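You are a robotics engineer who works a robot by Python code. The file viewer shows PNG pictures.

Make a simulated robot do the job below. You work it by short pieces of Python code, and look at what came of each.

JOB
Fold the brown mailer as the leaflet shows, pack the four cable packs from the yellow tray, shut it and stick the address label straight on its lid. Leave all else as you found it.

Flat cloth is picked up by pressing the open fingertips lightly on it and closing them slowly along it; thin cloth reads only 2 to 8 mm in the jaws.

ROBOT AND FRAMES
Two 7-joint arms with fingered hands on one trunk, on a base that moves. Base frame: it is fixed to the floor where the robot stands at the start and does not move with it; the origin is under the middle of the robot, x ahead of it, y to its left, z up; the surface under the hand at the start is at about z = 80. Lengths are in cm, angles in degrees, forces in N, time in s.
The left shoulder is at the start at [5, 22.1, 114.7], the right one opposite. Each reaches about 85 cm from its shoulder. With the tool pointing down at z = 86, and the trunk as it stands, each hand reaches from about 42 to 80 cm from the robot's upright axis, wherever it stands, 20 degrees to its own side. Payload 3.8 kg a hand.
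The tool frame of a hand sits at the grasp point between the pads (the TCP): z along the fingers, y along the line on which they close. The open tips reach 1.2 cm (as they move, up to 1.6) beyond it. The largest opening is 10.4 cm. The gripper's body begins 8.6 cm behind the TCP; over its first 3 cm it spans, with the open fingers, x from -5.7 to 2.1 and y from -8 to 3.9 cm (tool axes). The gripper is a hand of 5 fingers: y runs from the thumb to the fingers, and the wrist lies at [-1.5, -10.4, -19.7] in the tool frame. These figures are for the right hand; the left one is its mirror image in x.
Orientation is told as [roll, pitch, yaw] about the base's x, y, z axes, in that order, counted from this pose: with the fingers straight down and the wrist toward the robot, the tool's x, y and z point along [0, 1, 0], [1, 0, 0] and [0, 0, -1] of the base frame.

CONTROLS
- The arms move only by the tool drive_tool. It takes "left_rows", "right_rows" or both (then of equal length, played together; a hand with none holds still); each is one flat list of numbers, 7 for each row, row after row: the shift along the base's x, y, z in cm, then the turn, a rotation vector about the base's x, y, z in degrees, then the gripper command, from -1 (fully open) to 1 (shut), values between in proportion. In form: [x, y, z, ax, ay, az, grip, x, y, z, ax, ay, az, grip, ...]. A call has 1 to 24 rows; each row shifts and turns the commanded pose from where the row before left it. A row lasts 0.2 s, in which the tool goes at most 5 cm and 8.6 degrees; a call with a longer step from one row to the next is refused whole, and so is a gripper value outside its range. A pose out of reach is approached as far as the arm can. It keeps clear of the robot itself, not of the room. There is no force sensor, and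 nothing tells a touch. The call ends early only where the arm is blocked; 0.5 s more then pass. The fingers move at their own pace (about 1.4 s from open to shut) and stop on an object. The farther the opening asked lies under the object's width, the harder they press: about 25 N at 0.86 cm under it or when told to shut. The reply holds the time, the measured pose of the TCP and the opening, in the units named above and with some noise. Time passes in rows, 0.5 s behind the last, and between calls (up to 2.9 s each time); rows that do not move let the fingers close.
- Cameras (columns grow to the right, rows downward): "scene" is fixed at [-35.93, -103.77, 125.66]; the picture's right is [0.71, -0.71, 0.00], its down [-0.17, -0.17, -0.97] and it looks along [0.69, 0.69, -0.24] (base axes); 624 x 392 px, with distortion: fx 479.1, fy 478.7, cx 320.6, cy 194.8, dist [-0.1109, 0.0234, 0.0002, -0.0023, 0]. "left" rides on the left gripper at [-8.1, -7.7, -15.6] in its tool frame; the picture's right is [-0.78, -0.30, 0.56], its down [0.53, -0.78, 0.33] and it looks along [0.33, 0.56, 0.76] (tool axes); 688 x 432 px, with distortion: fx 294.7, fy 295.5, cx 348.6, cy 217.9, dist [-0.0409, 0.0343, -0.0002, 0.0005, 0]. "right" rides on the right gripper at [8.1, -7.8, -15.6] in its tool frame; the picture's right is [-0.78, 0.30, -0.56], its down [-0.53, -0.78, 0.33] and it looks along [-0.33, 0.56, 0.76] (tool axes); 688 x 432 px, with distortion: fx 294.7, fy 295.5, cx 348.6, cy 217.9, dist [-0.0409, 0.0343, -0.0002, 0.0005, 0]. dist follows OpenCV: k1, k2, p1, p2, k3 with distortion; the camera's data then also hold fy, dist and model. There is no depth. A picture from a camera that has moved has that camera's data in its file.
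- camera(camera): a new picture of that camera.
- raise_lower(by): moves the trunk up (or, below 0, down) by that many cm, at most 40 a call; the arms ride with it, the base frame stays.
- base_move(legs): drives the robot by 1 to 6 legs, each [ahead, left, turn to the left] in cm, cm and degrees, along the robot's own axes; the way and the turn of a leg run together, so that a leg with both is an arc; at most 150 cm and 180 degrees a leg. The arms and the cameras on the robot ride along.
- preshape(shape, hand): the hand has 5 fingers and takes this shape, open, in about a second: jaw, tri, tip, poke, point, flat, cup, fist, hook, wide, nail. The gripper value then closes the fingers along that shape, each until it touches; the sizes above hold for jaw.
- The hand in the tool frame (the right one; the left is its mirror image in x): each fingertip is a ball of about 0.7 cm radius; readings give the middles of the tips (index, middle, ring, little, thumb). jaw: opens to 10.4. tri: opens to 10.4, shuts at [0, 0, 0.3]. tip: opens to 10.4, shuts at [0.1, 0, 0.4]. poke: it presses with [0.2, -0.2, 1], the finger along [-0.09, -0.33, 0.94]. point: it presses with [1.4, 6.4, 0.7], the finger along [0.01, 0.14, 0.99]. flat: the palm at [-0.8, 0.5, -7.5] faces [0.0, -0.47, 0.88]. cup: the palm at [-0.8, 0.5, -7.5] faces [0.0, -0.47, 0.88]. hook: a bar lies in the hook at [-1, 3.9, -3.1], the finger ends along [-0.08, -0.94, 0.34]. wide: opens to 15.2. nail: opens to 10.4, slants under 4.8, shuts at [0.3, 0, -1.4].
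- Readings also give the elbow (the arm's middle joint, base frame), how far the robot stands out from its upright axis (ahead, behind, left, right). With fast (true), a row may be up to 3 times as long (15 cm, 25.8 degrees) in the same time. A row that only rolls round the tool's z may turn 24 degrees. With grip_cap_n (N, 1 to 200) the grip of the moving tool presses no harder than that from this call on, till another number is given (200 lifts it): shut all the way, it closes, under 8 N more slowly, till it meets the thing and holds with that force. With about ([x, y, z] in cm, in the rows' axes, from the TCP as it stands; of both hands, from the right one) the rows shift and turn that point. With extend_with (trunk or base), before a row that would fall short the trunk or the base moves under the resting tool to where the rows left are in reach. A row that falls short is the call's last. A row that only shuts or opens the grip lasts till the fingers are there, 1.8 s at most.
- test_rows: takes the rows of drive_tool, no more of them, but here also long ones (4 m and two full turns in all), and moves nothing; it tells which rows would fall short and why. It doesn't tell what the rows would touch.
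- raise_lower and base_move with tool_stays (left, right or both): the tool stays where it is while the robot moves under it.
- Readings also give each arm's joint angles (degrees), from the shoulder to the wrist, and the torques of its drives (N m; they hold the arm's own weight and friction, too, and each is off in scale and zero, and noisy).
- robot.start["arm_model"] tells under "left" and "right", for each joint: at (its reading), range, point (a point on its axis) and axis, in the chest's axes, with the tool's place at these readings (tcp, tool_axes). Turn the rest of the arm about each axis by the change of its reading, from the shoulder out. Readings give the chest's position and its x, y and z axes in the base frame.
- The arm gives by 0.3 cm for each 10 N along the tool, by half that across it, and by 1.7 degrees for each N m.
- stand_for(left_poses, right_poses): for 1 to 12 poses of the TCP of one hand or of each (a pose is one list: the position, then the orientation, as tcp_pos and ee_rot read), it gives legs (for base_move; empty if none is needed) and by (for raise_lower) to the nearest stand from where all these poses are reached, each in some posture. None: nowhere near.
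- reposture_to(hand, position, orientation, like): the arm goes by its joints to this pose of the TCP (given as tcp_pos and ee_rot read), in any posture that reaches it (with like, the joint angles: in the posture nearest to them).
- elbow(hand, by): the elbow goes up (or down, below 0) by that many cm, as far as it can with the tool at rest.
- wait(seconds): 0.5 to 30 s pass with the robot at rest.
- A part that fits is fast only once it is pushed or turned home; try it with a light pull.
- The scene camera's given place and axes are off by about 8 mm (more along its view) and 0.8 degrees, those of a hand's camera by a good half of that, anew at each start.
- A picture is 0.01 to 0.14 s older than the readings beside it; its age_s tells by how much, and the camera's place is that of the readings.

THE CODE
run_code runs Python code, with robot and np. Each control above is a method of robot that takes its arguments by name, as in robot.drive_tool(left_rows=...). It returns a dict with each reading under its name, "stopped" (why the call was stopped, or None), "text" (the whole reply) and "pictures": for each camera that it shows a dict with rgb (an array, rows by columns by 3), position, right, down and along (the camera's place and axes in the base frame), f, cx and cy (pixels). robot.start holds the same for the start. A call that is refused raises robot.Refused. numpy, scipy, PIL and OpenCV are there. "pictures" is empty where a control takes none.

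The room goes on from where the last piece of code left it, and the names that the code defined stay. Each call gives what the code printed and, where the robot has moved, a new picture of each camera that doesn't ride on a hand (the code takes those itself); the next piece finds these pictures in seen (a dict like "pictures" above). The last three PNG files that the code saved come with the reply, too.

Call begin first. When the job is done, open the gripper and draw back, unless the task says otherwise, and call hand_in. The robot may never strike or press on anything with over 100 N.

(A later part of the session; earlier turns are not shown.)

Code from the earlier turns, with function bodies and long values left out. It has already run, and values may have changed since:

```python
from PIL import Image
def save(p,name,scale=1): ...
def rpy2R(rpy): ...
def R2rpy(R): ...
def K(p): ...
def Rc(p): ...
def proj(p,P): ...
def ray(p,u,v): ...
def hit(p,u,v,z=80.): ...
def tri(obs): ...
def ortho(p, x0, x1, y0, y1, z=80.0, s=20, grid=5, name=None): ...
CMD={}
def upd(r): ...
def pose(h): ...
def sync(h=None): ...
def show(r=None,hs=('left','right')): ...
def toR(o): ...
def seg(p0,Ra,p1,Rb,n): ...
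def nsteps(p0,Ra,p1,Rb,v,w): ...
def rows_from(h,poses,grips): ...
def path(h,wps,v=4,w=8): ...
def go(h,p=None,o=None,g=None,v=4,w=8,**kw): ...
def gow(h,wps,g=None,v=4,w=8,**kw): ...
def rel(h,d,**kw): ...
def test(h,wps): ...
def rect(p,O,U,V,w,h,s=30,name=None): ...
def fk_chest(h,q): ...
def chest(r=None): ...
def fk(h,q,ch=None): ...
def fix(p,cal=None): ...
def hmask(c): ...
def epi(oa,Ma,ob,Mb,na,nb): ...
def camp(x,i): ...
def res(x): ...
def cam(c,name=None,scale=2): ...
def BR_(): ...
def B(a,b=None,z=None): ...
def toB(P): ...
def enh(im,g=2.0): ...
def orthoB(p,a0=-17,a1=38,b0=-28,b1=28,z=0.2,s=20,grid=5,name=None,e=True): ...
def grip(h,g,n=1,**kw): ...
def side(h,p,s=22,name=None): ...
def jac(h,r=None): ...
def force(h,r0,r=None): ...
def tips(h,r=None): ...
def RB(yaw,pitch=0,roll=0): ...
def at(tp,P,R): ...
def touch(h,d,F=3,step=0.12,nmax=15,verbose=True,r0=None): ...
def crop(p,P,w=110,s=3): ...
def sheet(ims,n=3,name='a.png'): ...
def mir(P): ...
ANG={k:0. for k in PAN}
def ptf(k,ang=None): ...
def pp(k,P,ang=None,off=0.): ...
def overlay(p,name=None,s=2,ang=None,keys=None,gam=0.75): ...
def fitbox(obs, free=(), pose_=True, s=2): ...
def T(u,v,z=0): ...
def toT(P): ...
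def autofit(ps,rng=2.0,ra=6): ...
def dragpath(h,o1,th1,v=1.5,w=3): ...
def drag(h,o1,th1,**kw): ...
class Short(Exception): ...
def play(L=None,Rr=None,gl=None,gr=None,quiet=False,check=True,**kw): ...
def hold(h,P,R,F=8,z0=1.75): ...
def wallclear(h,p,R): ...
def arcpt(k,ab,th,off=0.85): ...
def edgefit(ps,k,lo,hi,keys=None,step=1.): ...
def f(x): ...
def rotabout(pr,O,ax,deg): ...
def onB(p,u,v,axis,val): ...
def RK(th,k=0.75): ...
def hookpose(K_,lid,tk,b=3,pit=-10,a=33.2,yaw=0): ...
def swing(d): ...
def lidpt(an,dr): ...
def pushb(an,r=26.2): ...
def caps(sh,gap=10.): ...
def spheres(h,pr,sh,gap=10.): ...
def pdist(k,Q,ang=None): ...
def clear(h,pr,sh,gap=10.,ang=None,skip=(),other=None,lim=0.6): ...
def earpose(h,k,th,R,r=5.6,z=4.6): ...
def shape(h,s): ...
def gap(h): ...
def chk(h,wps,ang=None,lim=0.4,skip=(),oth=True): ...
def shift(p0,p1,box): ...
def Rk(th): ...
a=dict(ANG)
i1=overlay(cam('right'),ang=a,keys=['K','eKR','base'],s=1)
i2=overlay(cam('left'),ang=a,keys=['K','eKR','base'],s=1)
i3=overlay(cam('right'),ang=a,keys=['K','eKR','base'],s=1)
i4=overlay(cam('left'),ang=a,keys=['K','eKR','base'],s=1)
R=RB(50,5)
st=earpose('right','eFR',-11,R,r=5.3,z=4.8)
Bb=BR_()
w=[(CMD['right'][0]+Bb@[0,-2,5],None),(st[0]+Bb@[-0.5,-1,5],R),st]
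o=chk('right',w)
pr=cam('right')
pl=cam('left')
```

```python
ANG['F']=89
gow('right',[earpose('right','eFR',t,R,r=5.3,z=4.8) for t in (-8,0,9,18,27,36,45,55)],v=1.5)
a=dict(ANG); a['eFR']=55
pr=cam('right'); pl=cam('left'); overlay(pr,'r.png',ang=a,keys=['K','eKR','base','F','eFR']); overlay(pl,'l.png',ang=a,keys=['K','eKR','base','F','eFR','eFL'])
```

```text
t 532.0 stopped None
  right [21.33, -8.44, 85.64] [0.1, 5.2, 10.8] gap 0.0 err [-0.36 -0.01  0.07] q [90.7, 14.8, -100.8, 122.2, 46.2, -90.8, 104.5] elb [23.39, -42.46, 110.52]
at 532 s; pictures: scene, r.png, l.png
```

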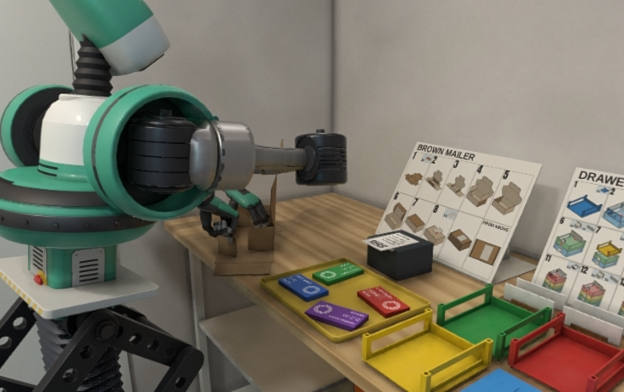

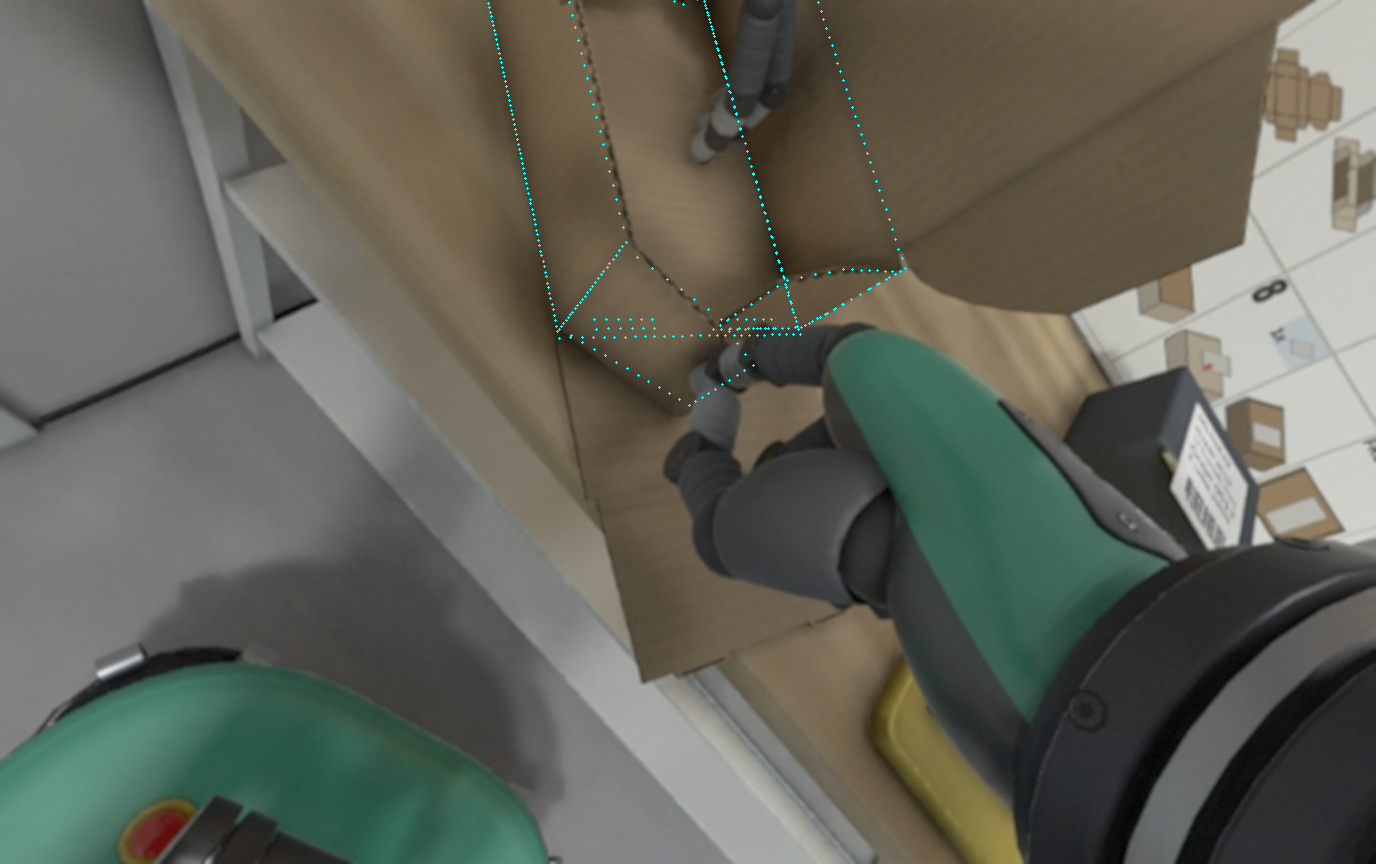

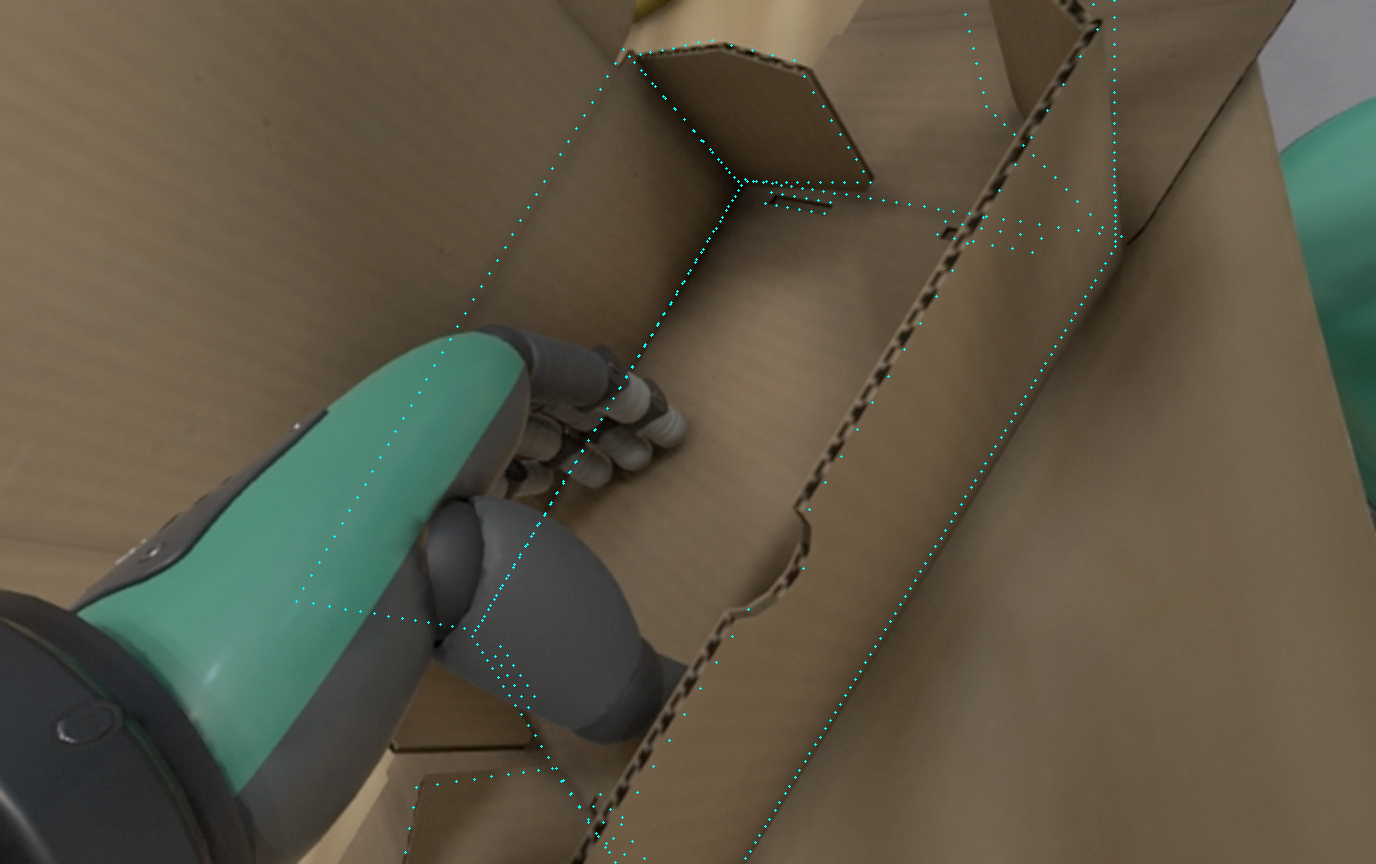

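```python
gow('right',[earpose('right','eFR',t,R,r=5.3,z=4.8) for t in range(65,106,10)],v=1.5,quiet=True)
a=dict(ANG); a['eFR']=105
i1=overlay(cam('right'),ang=a,keys=['F','eFR','base'],s=1); i2=overlay(cam('left'),ang=a,keys=['F','eFR','base'],s=1)
ANG['F']=86
gow('right',[earpose('right','eFR',t,R,r=5.3,z=4.8) for t in (113,121,129)],v=1.5,quiet=True)
a=dict(ANG); a['eFR']=125
i3=overlay(cam('right'),ang=a,keys=['F','eFR','base'],s=1); i4=overlay(cam('left'),ang=a,keys=['F','eFR','base'],s=1)
Image.fromarray(np.vstack([np.hstack([i1,i2]),np.hstack([i3,i4])])).save('a.png')
gow('right',[earpose('right','eFR',t,R,r=5.3,z=4.8) for t in (115,100,88,70)],v=1.5)
ANG['eFR']=88
pr=cam('right'); pl=cam('left'); overlay(pr,'r.png',keys=['K','eKR','base','F','eFR']); overlay(pl,'l.png',keys=['K','eKR','base','F','eFR','eFL'])
```

```text
t 535.7 stopped None
  right [22.55, -7.96, 85.88] [0.2, 5.0, 10.8] gap 9.62 err [-0.29 -0.04  0.06] q [90.6, 14.8, -99.7, 120.2, 46.5, -90.1, 102.5] elb [23.67, -42.26, 110.87]
at 536 s; pictures: scene, a.png, r.png, l.png
```

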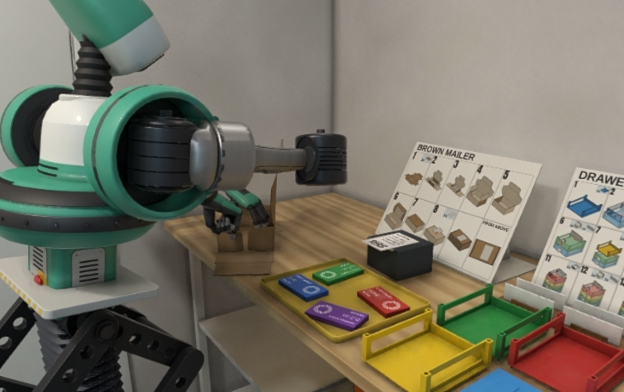

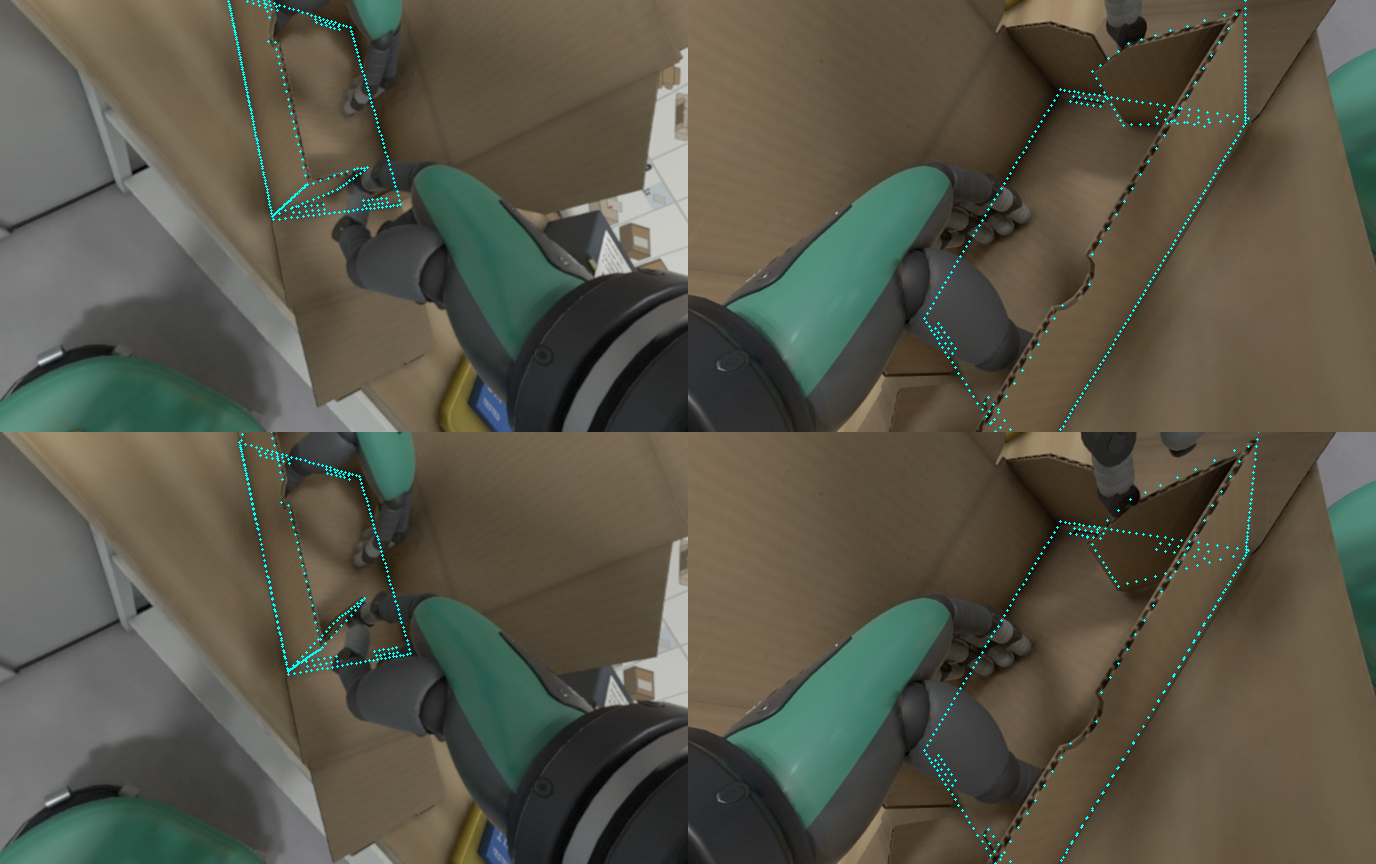

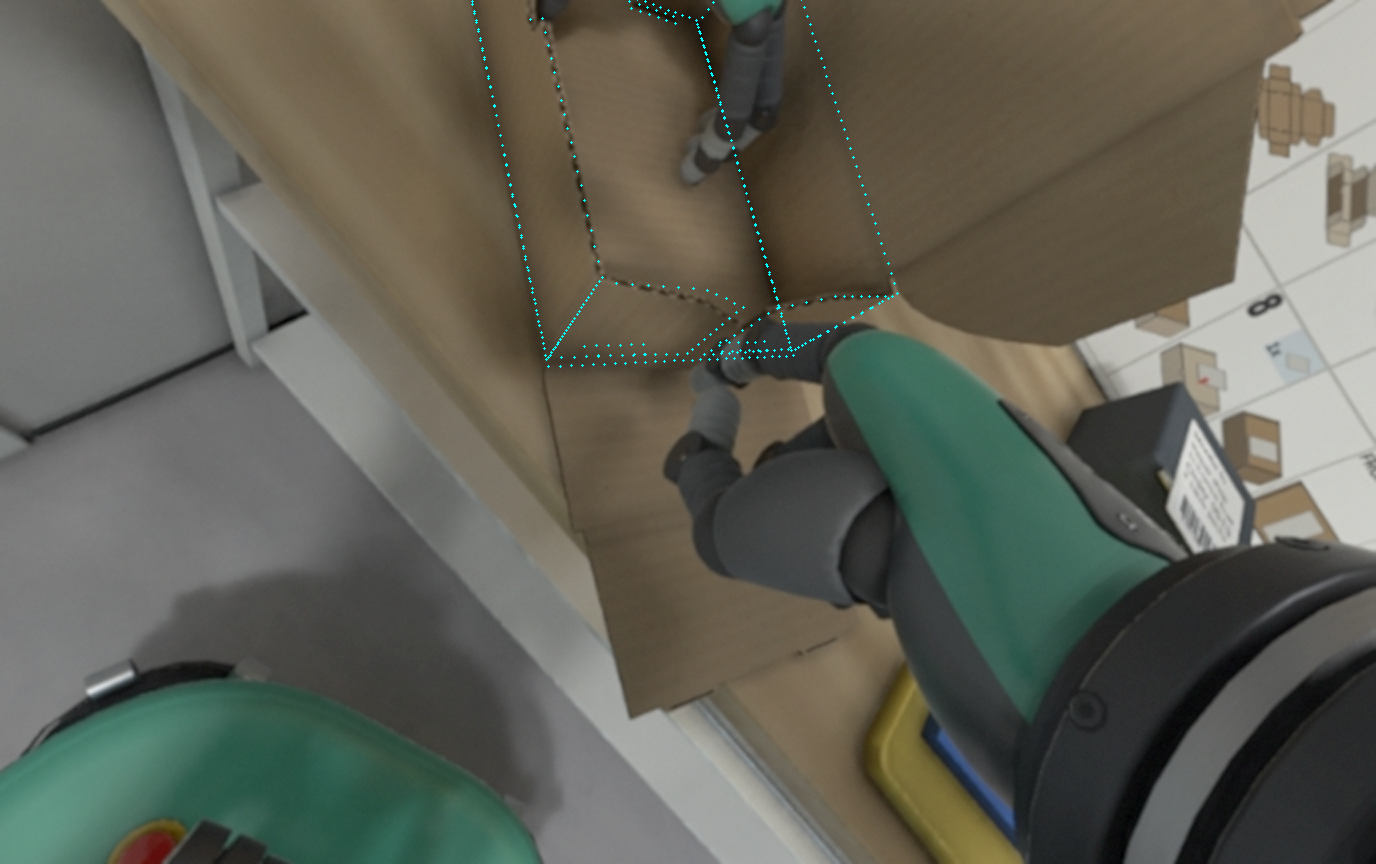

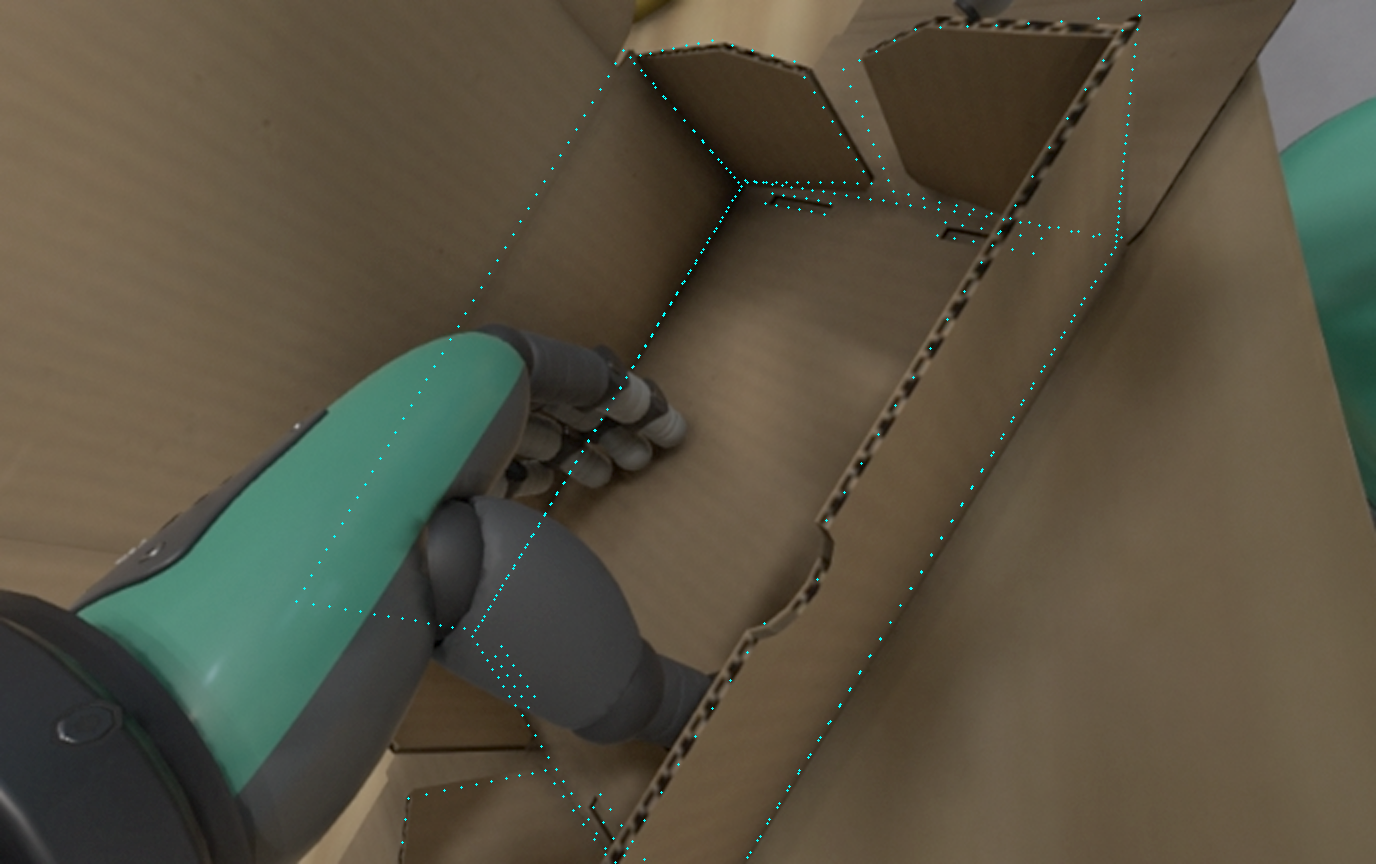

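```python
gow('right',[earpose('right','eFR',t,R,r=5.3,z=4.8) for t in (85,100,112,123,133)],v=1.5,quiet=True)
gow('right',[earpose('right','eFR',t,R,r=5.3,z=4.8) for t in (115,100,88,70)],v=1.5,quiet=True)
w=[(CMD['right'][0]+BR_()@[0,-3,6],None),(B(0,-22,12),RB(80,0))]
chk('right',w); gow('right',w,v=3)
shape('right','nail'); grip('right',0.15)
pr=cam('right'); pl=cam('left'); overlay(pr,'r.png'); overlay(pl,'l.png',keys=['K','eKR','base','F','eFR','eFL'])
```

```text
clear right {}
t 541.1 stopped None
  right [25.49, -13.59, 91.96] [-0.1, -0.2, 41.1] gap 9.6 err [-0.24  0.03 -0.04] q [97.0, 39.4, -95.8, 132.4, 51.8, -67.4, 65.1] elb [20.45, -54.34, 114.28]
grip right 0.15 gap 4.45 [[0.11, 3.03, -1.43], [-0.89, -0.37, -4.73], [-2.5, -0.68, -5.57], [-3.58, -0.81, -6.21], [0.14, -3.02, -1.4]]
at 544 s; pictures: scene, r.png, l.png
```

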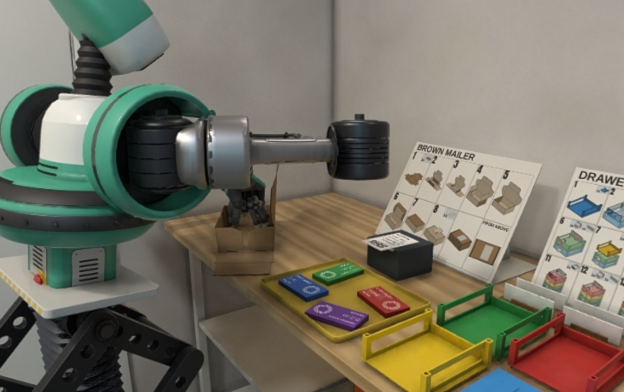

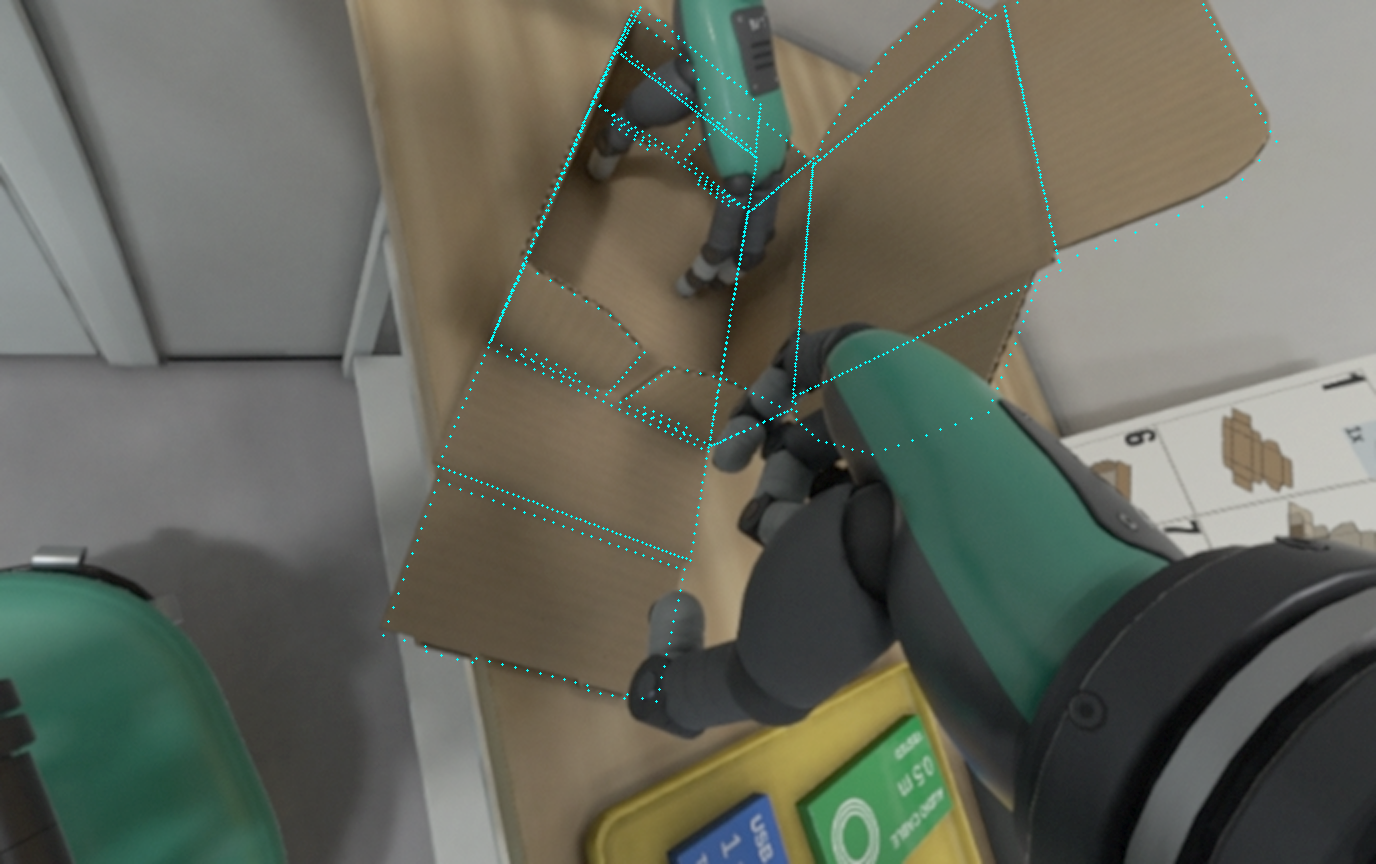

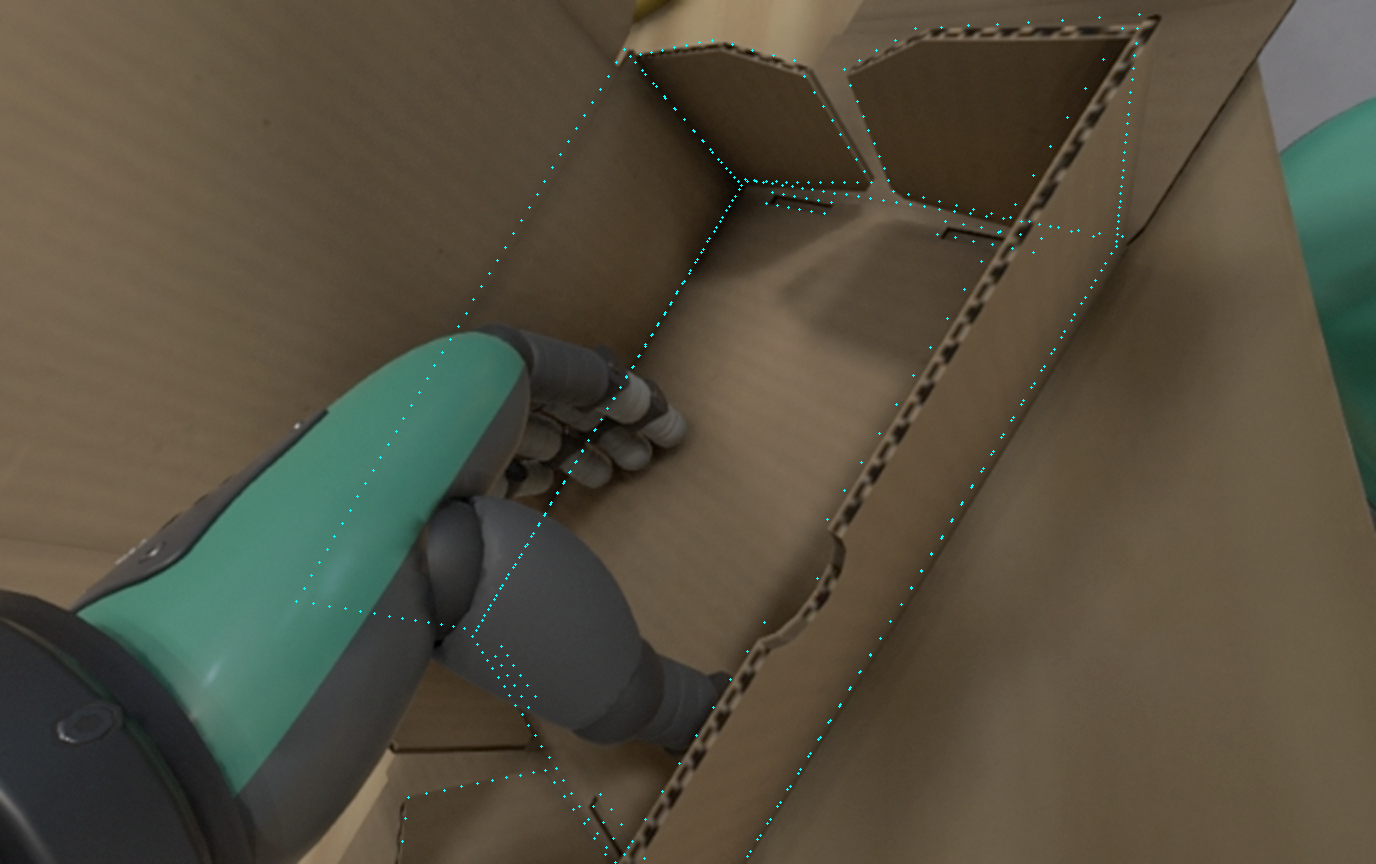

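```python
ANG['F']=84; ANG['eFR']=89; ANG['eKR']=88
TH={'right':np.array([0.1,-3.0,-1.4]),'left':np.array([-0.1,-3.0,-1.4])}
def sang(s,S,P,I):
    a=dict(ANG); a['S'+s]=S; a['P'+s]=P; a['I'+s]=I; return a
def flap_pose(h,s,S,P,I,R,a=-5.5,b=24.7,off=0.85,tp=None):
    sb=1 if s=='L' else -1
    return at(TH[h] if tp is None else tp,B(pp('I'+s,(a,sb*b),sang(s,S,P,I),off=-off)[0]),R),R
STG=[(0,0,0),(6,3,3),(14,7,7),(24,10,10),(36,11,11),(48,11,11),(60,11,11),(72,11,11),(82,11,11),(90,12,12)]
def Rf(S,yaw=80): return RB(yaw,-28+min(S,60)/60*13)
HLc=(CMD['left'],'jaw',8.2)
for S,P,I in STG:
    print(S,clear('right',flap_pose('right','R',S,P,I,Rf(S)),'nail',4.45,sang('R',S,P,I),other=HLc,lim=0.8))
p0=flap_pose('right','R',0,0,0,Rf(0),off=1.25); p00=(p0[0]+BR_()@[-1,-3.2,0],p0[1])
ws=[(p00[0]+[0,0,6],p00[1]),p00,p0]+[flap_pose('right','R',S,P,I,Rf(S)) for S,P,I in STG[::3]]
print(test('right',ws))
print(robot.stand_for(right_poses=[list(w[0])+list(R2rpy(w[1])) for w in ws],left_poses=[list(CMD['left'][0])+list(R2rpy(CMD['left'][1]))])['text'])
```

```text
0 {'thumb/IR': -0.2}
6 {'thumb/IR': -0.2}
14 {'thumb/IR': -0.2}
24 {'thumb/IR': -0.2}
36 {'thumb/IR': -0.2}
48 {'thumb/IR': -0.1}
60 {'thumb/IR': -0.1}
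72 {'thumb/IR': -0.1}
82 {'thumb/IR': -0.1}
90 {'thumb/IR': -0.1}
every row is in reach
right fingertips at the last pose, as now bent (base frame): [[33.3, 3.3, 94.9], [30.8, -0.2, 97.2], [31.5, -1.7, 98.0], [32.0, -2.7, 98.6], [28.9, -0.5, 93.5]]
legs: [[0.0, 7.5, 0.0], [0.0, 0.0, -15.0]]
by: 0.0
at 544 s; pictures: scene
```

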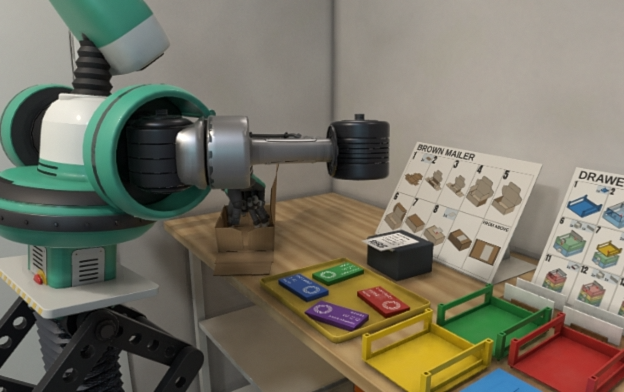

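```python
print(robot.start['arm_model']['right']['range'])
w=[(p00[0]+[0,0,6],p00[1]),p00]
o=chk('right',w+[p0],lim=0.6)
gow('right',w,v=2.5)
pr=cam('right'); overlay(pr,'r.png'); print(toB(tips('right')).round(2),toT(tips('right')).round(2))
```

```text
[[-66.0, 170.0], [-23.0, 147.0], [-147.0, 147.0], [2.0, 144.0], [-164.0, 164.0], [-115.0, 115.0], [-172.0, 172.0]]
  clear right {'thumb/IR': 0.2}
t 545.6 stopped None
  right [19.34, -12.14, 78.84] [-0.2, -28.1, 41.1] gap 4.46 err [-0.19 -0.12 -0.23] q [68.7, 39.3, -119.4, 133.3, -29.8, -67.2, 95.8] elb [16.55, -54.92, 101.82]
[[ -5.67 -22.89   1.53]
 [ -5.48 -27.55   2.84]
 [ -4.01 -28.48   3.44]
 [ -3.02 -29.08   3.95]
 [ -6.61 -28.13  -1.35]] [[ -1.32 -11.07   1.53]
 [ -3.51 -15.18   2.84]
 [ -2.71 -16.73   3.44]
 [ -2.16 -17.75   3.95]
 [ -4.78 -15.11  -1.35]]
at 546 s; pictures: scene, r.png
```

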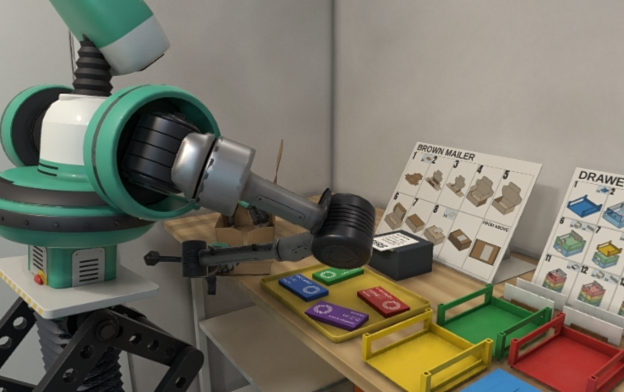

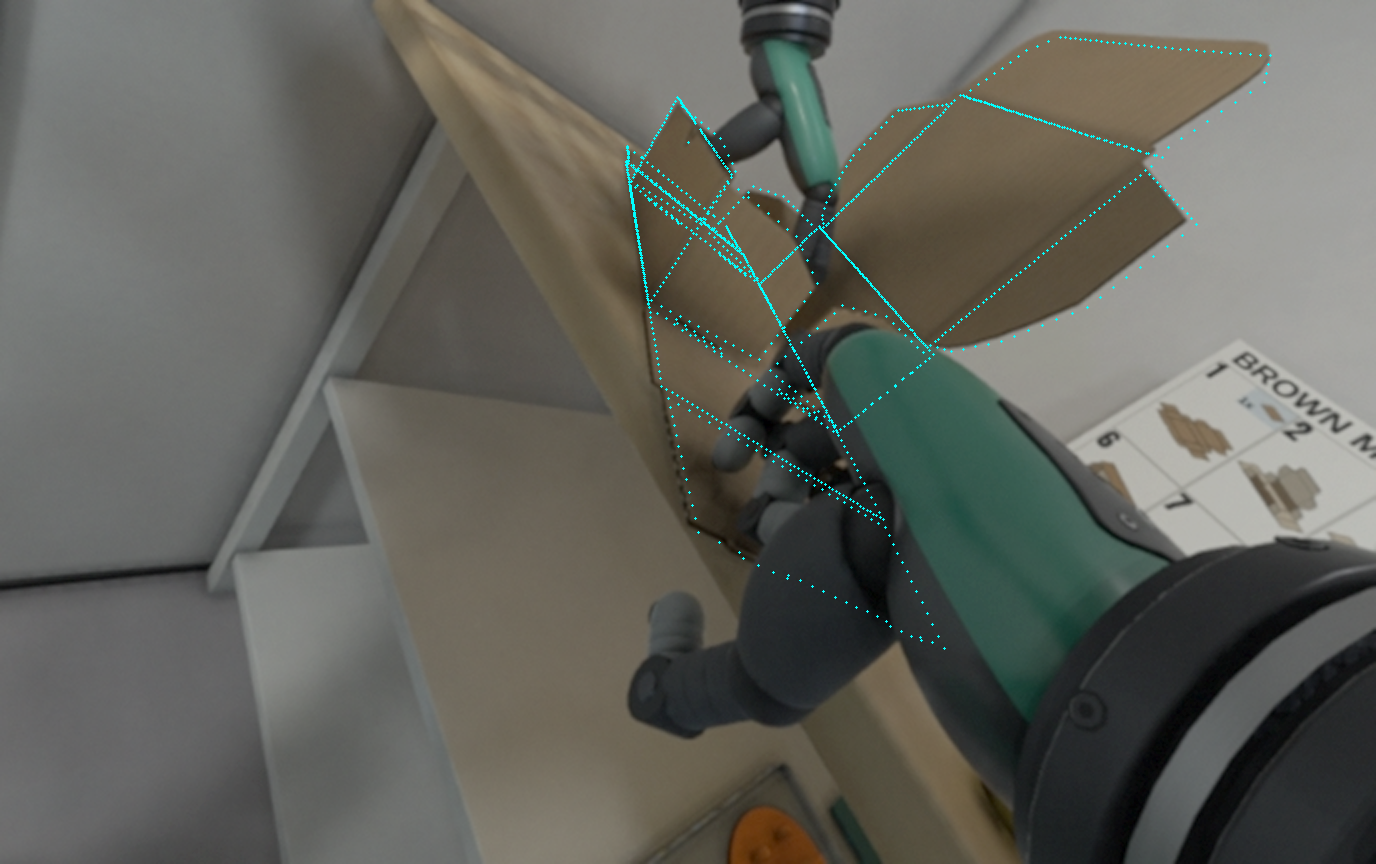

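```python
touch('left',[0,0,-1],F=2.5,step=0.15,nmax=2,verbose=False)
gow('right',[p0],v=1.5,quiet=True)
gow('right',[flap_pose('right','R',S,P,I,Rf(S)) for S,P,I in STG[:5]],v=1.5)
a=sang('R',*STG[4])
pr=cam('right'); pl=cam('left'); overlay(pr,'r.png',ang=a,keys=['SR','PR','IR','base']); overlay(pl,'l.png',ang=a,keys=['SR','PR','IR','base']); overlay(cam('scene'),'s.png',ang=a,keys=['SR','PR','IR','base'])
```

```text
t 549.1 stopped None
  right [24.15, -7.31, 88.91] [0.0, -20.0, 40.9] gap 4.44 err [-0.37  0.14  0.05] q [84.3, 31.7, -102.5, 134.1, 11.1, -69.2, 83.0] elb [21.03, -50.92, 108.2]
at 549 s; pictures: scene, r.png, l.png, s.png
```

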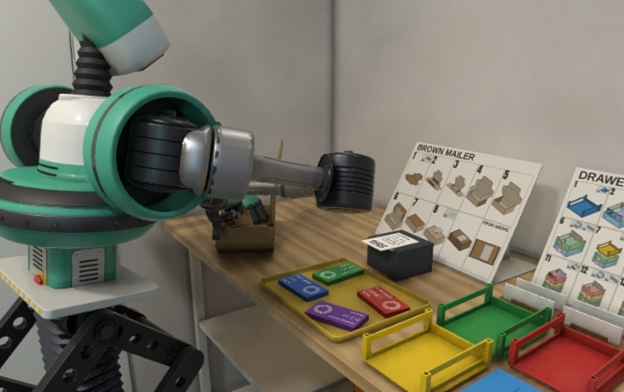

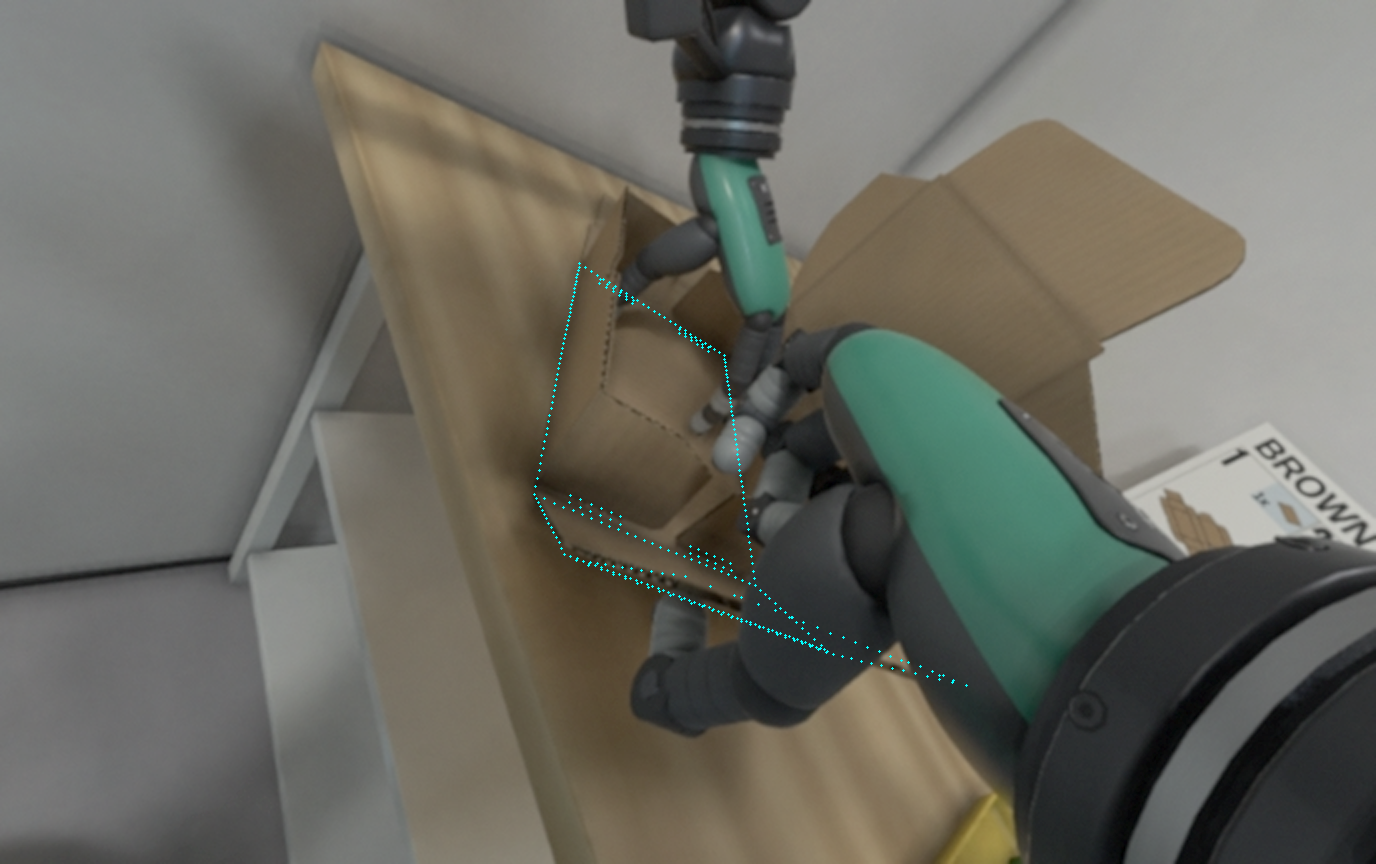

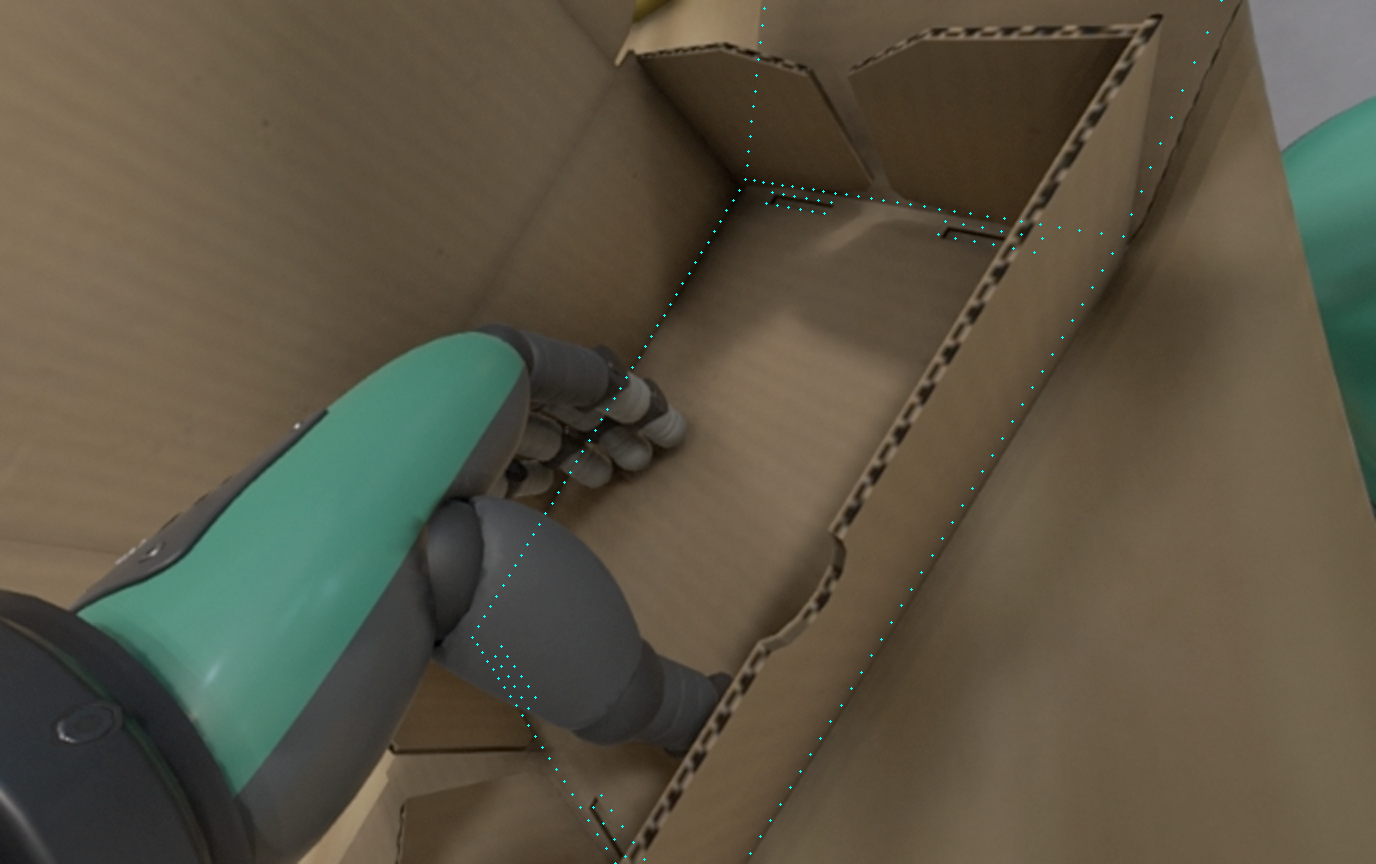

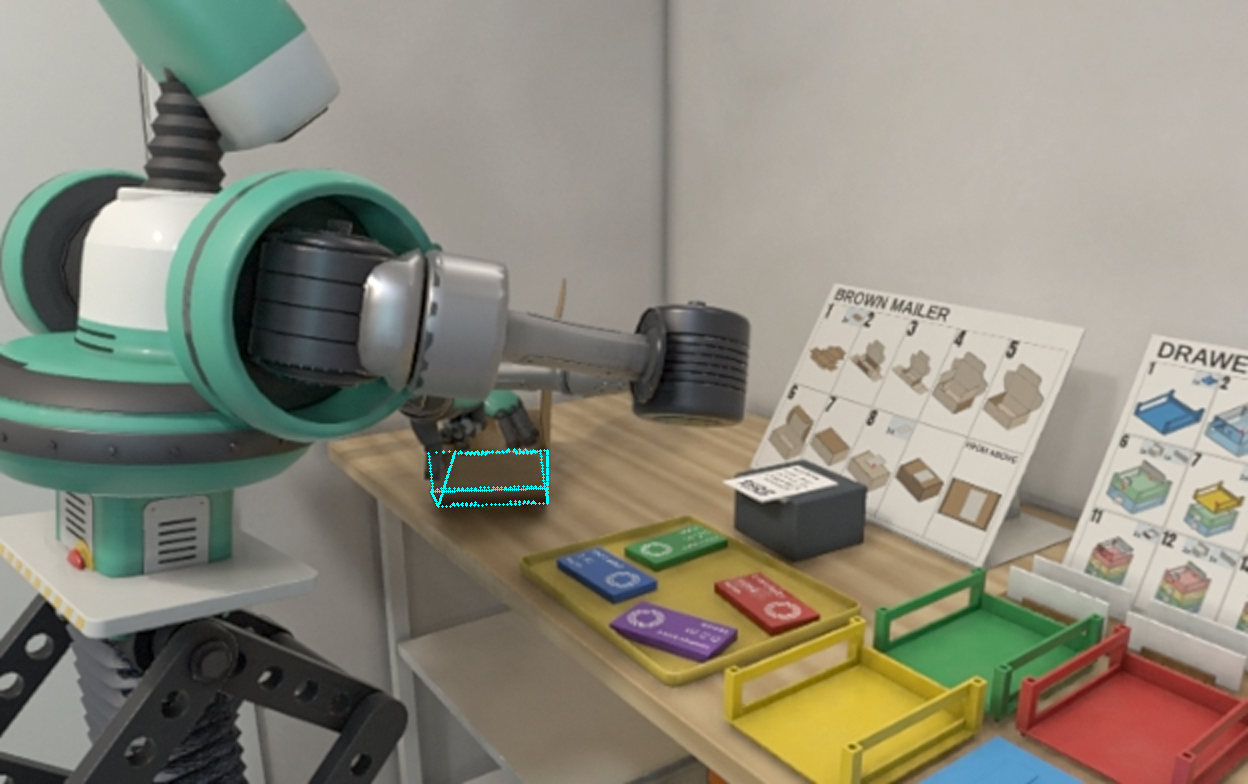

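```python
gow('right',[flap_pose('right','R',S,P,I,Rf(S)) for S,P,I in STG[5:]],v=1.5)
a=sang('R',*STG[-1])
pr=cam('right'); pl=cam('left'); overlay(pr,'r.png',ang=a,keys=['SR','PR','IR','base']); overlay(pl,'l.png',ang=a,keys=['SR','PR','IR','base']); overlay(cam('scene'),'s.png',ang=a,keys=['SR','PR','IR','base'])
```

```text
t 551.5 stopped None
  right [31.32, 1.54, 92.91] [-0.1, -15.0, 41.1] gap 4.44 err [-0.45  0.03  0.09] q [91.1, 14.6, -93.7, 109.0, 33.5, -63.9, 71.8] elb [23.78, -42.44, 111.35]
at 552 s; pictures: scene, r.png, l.png, s.png
```

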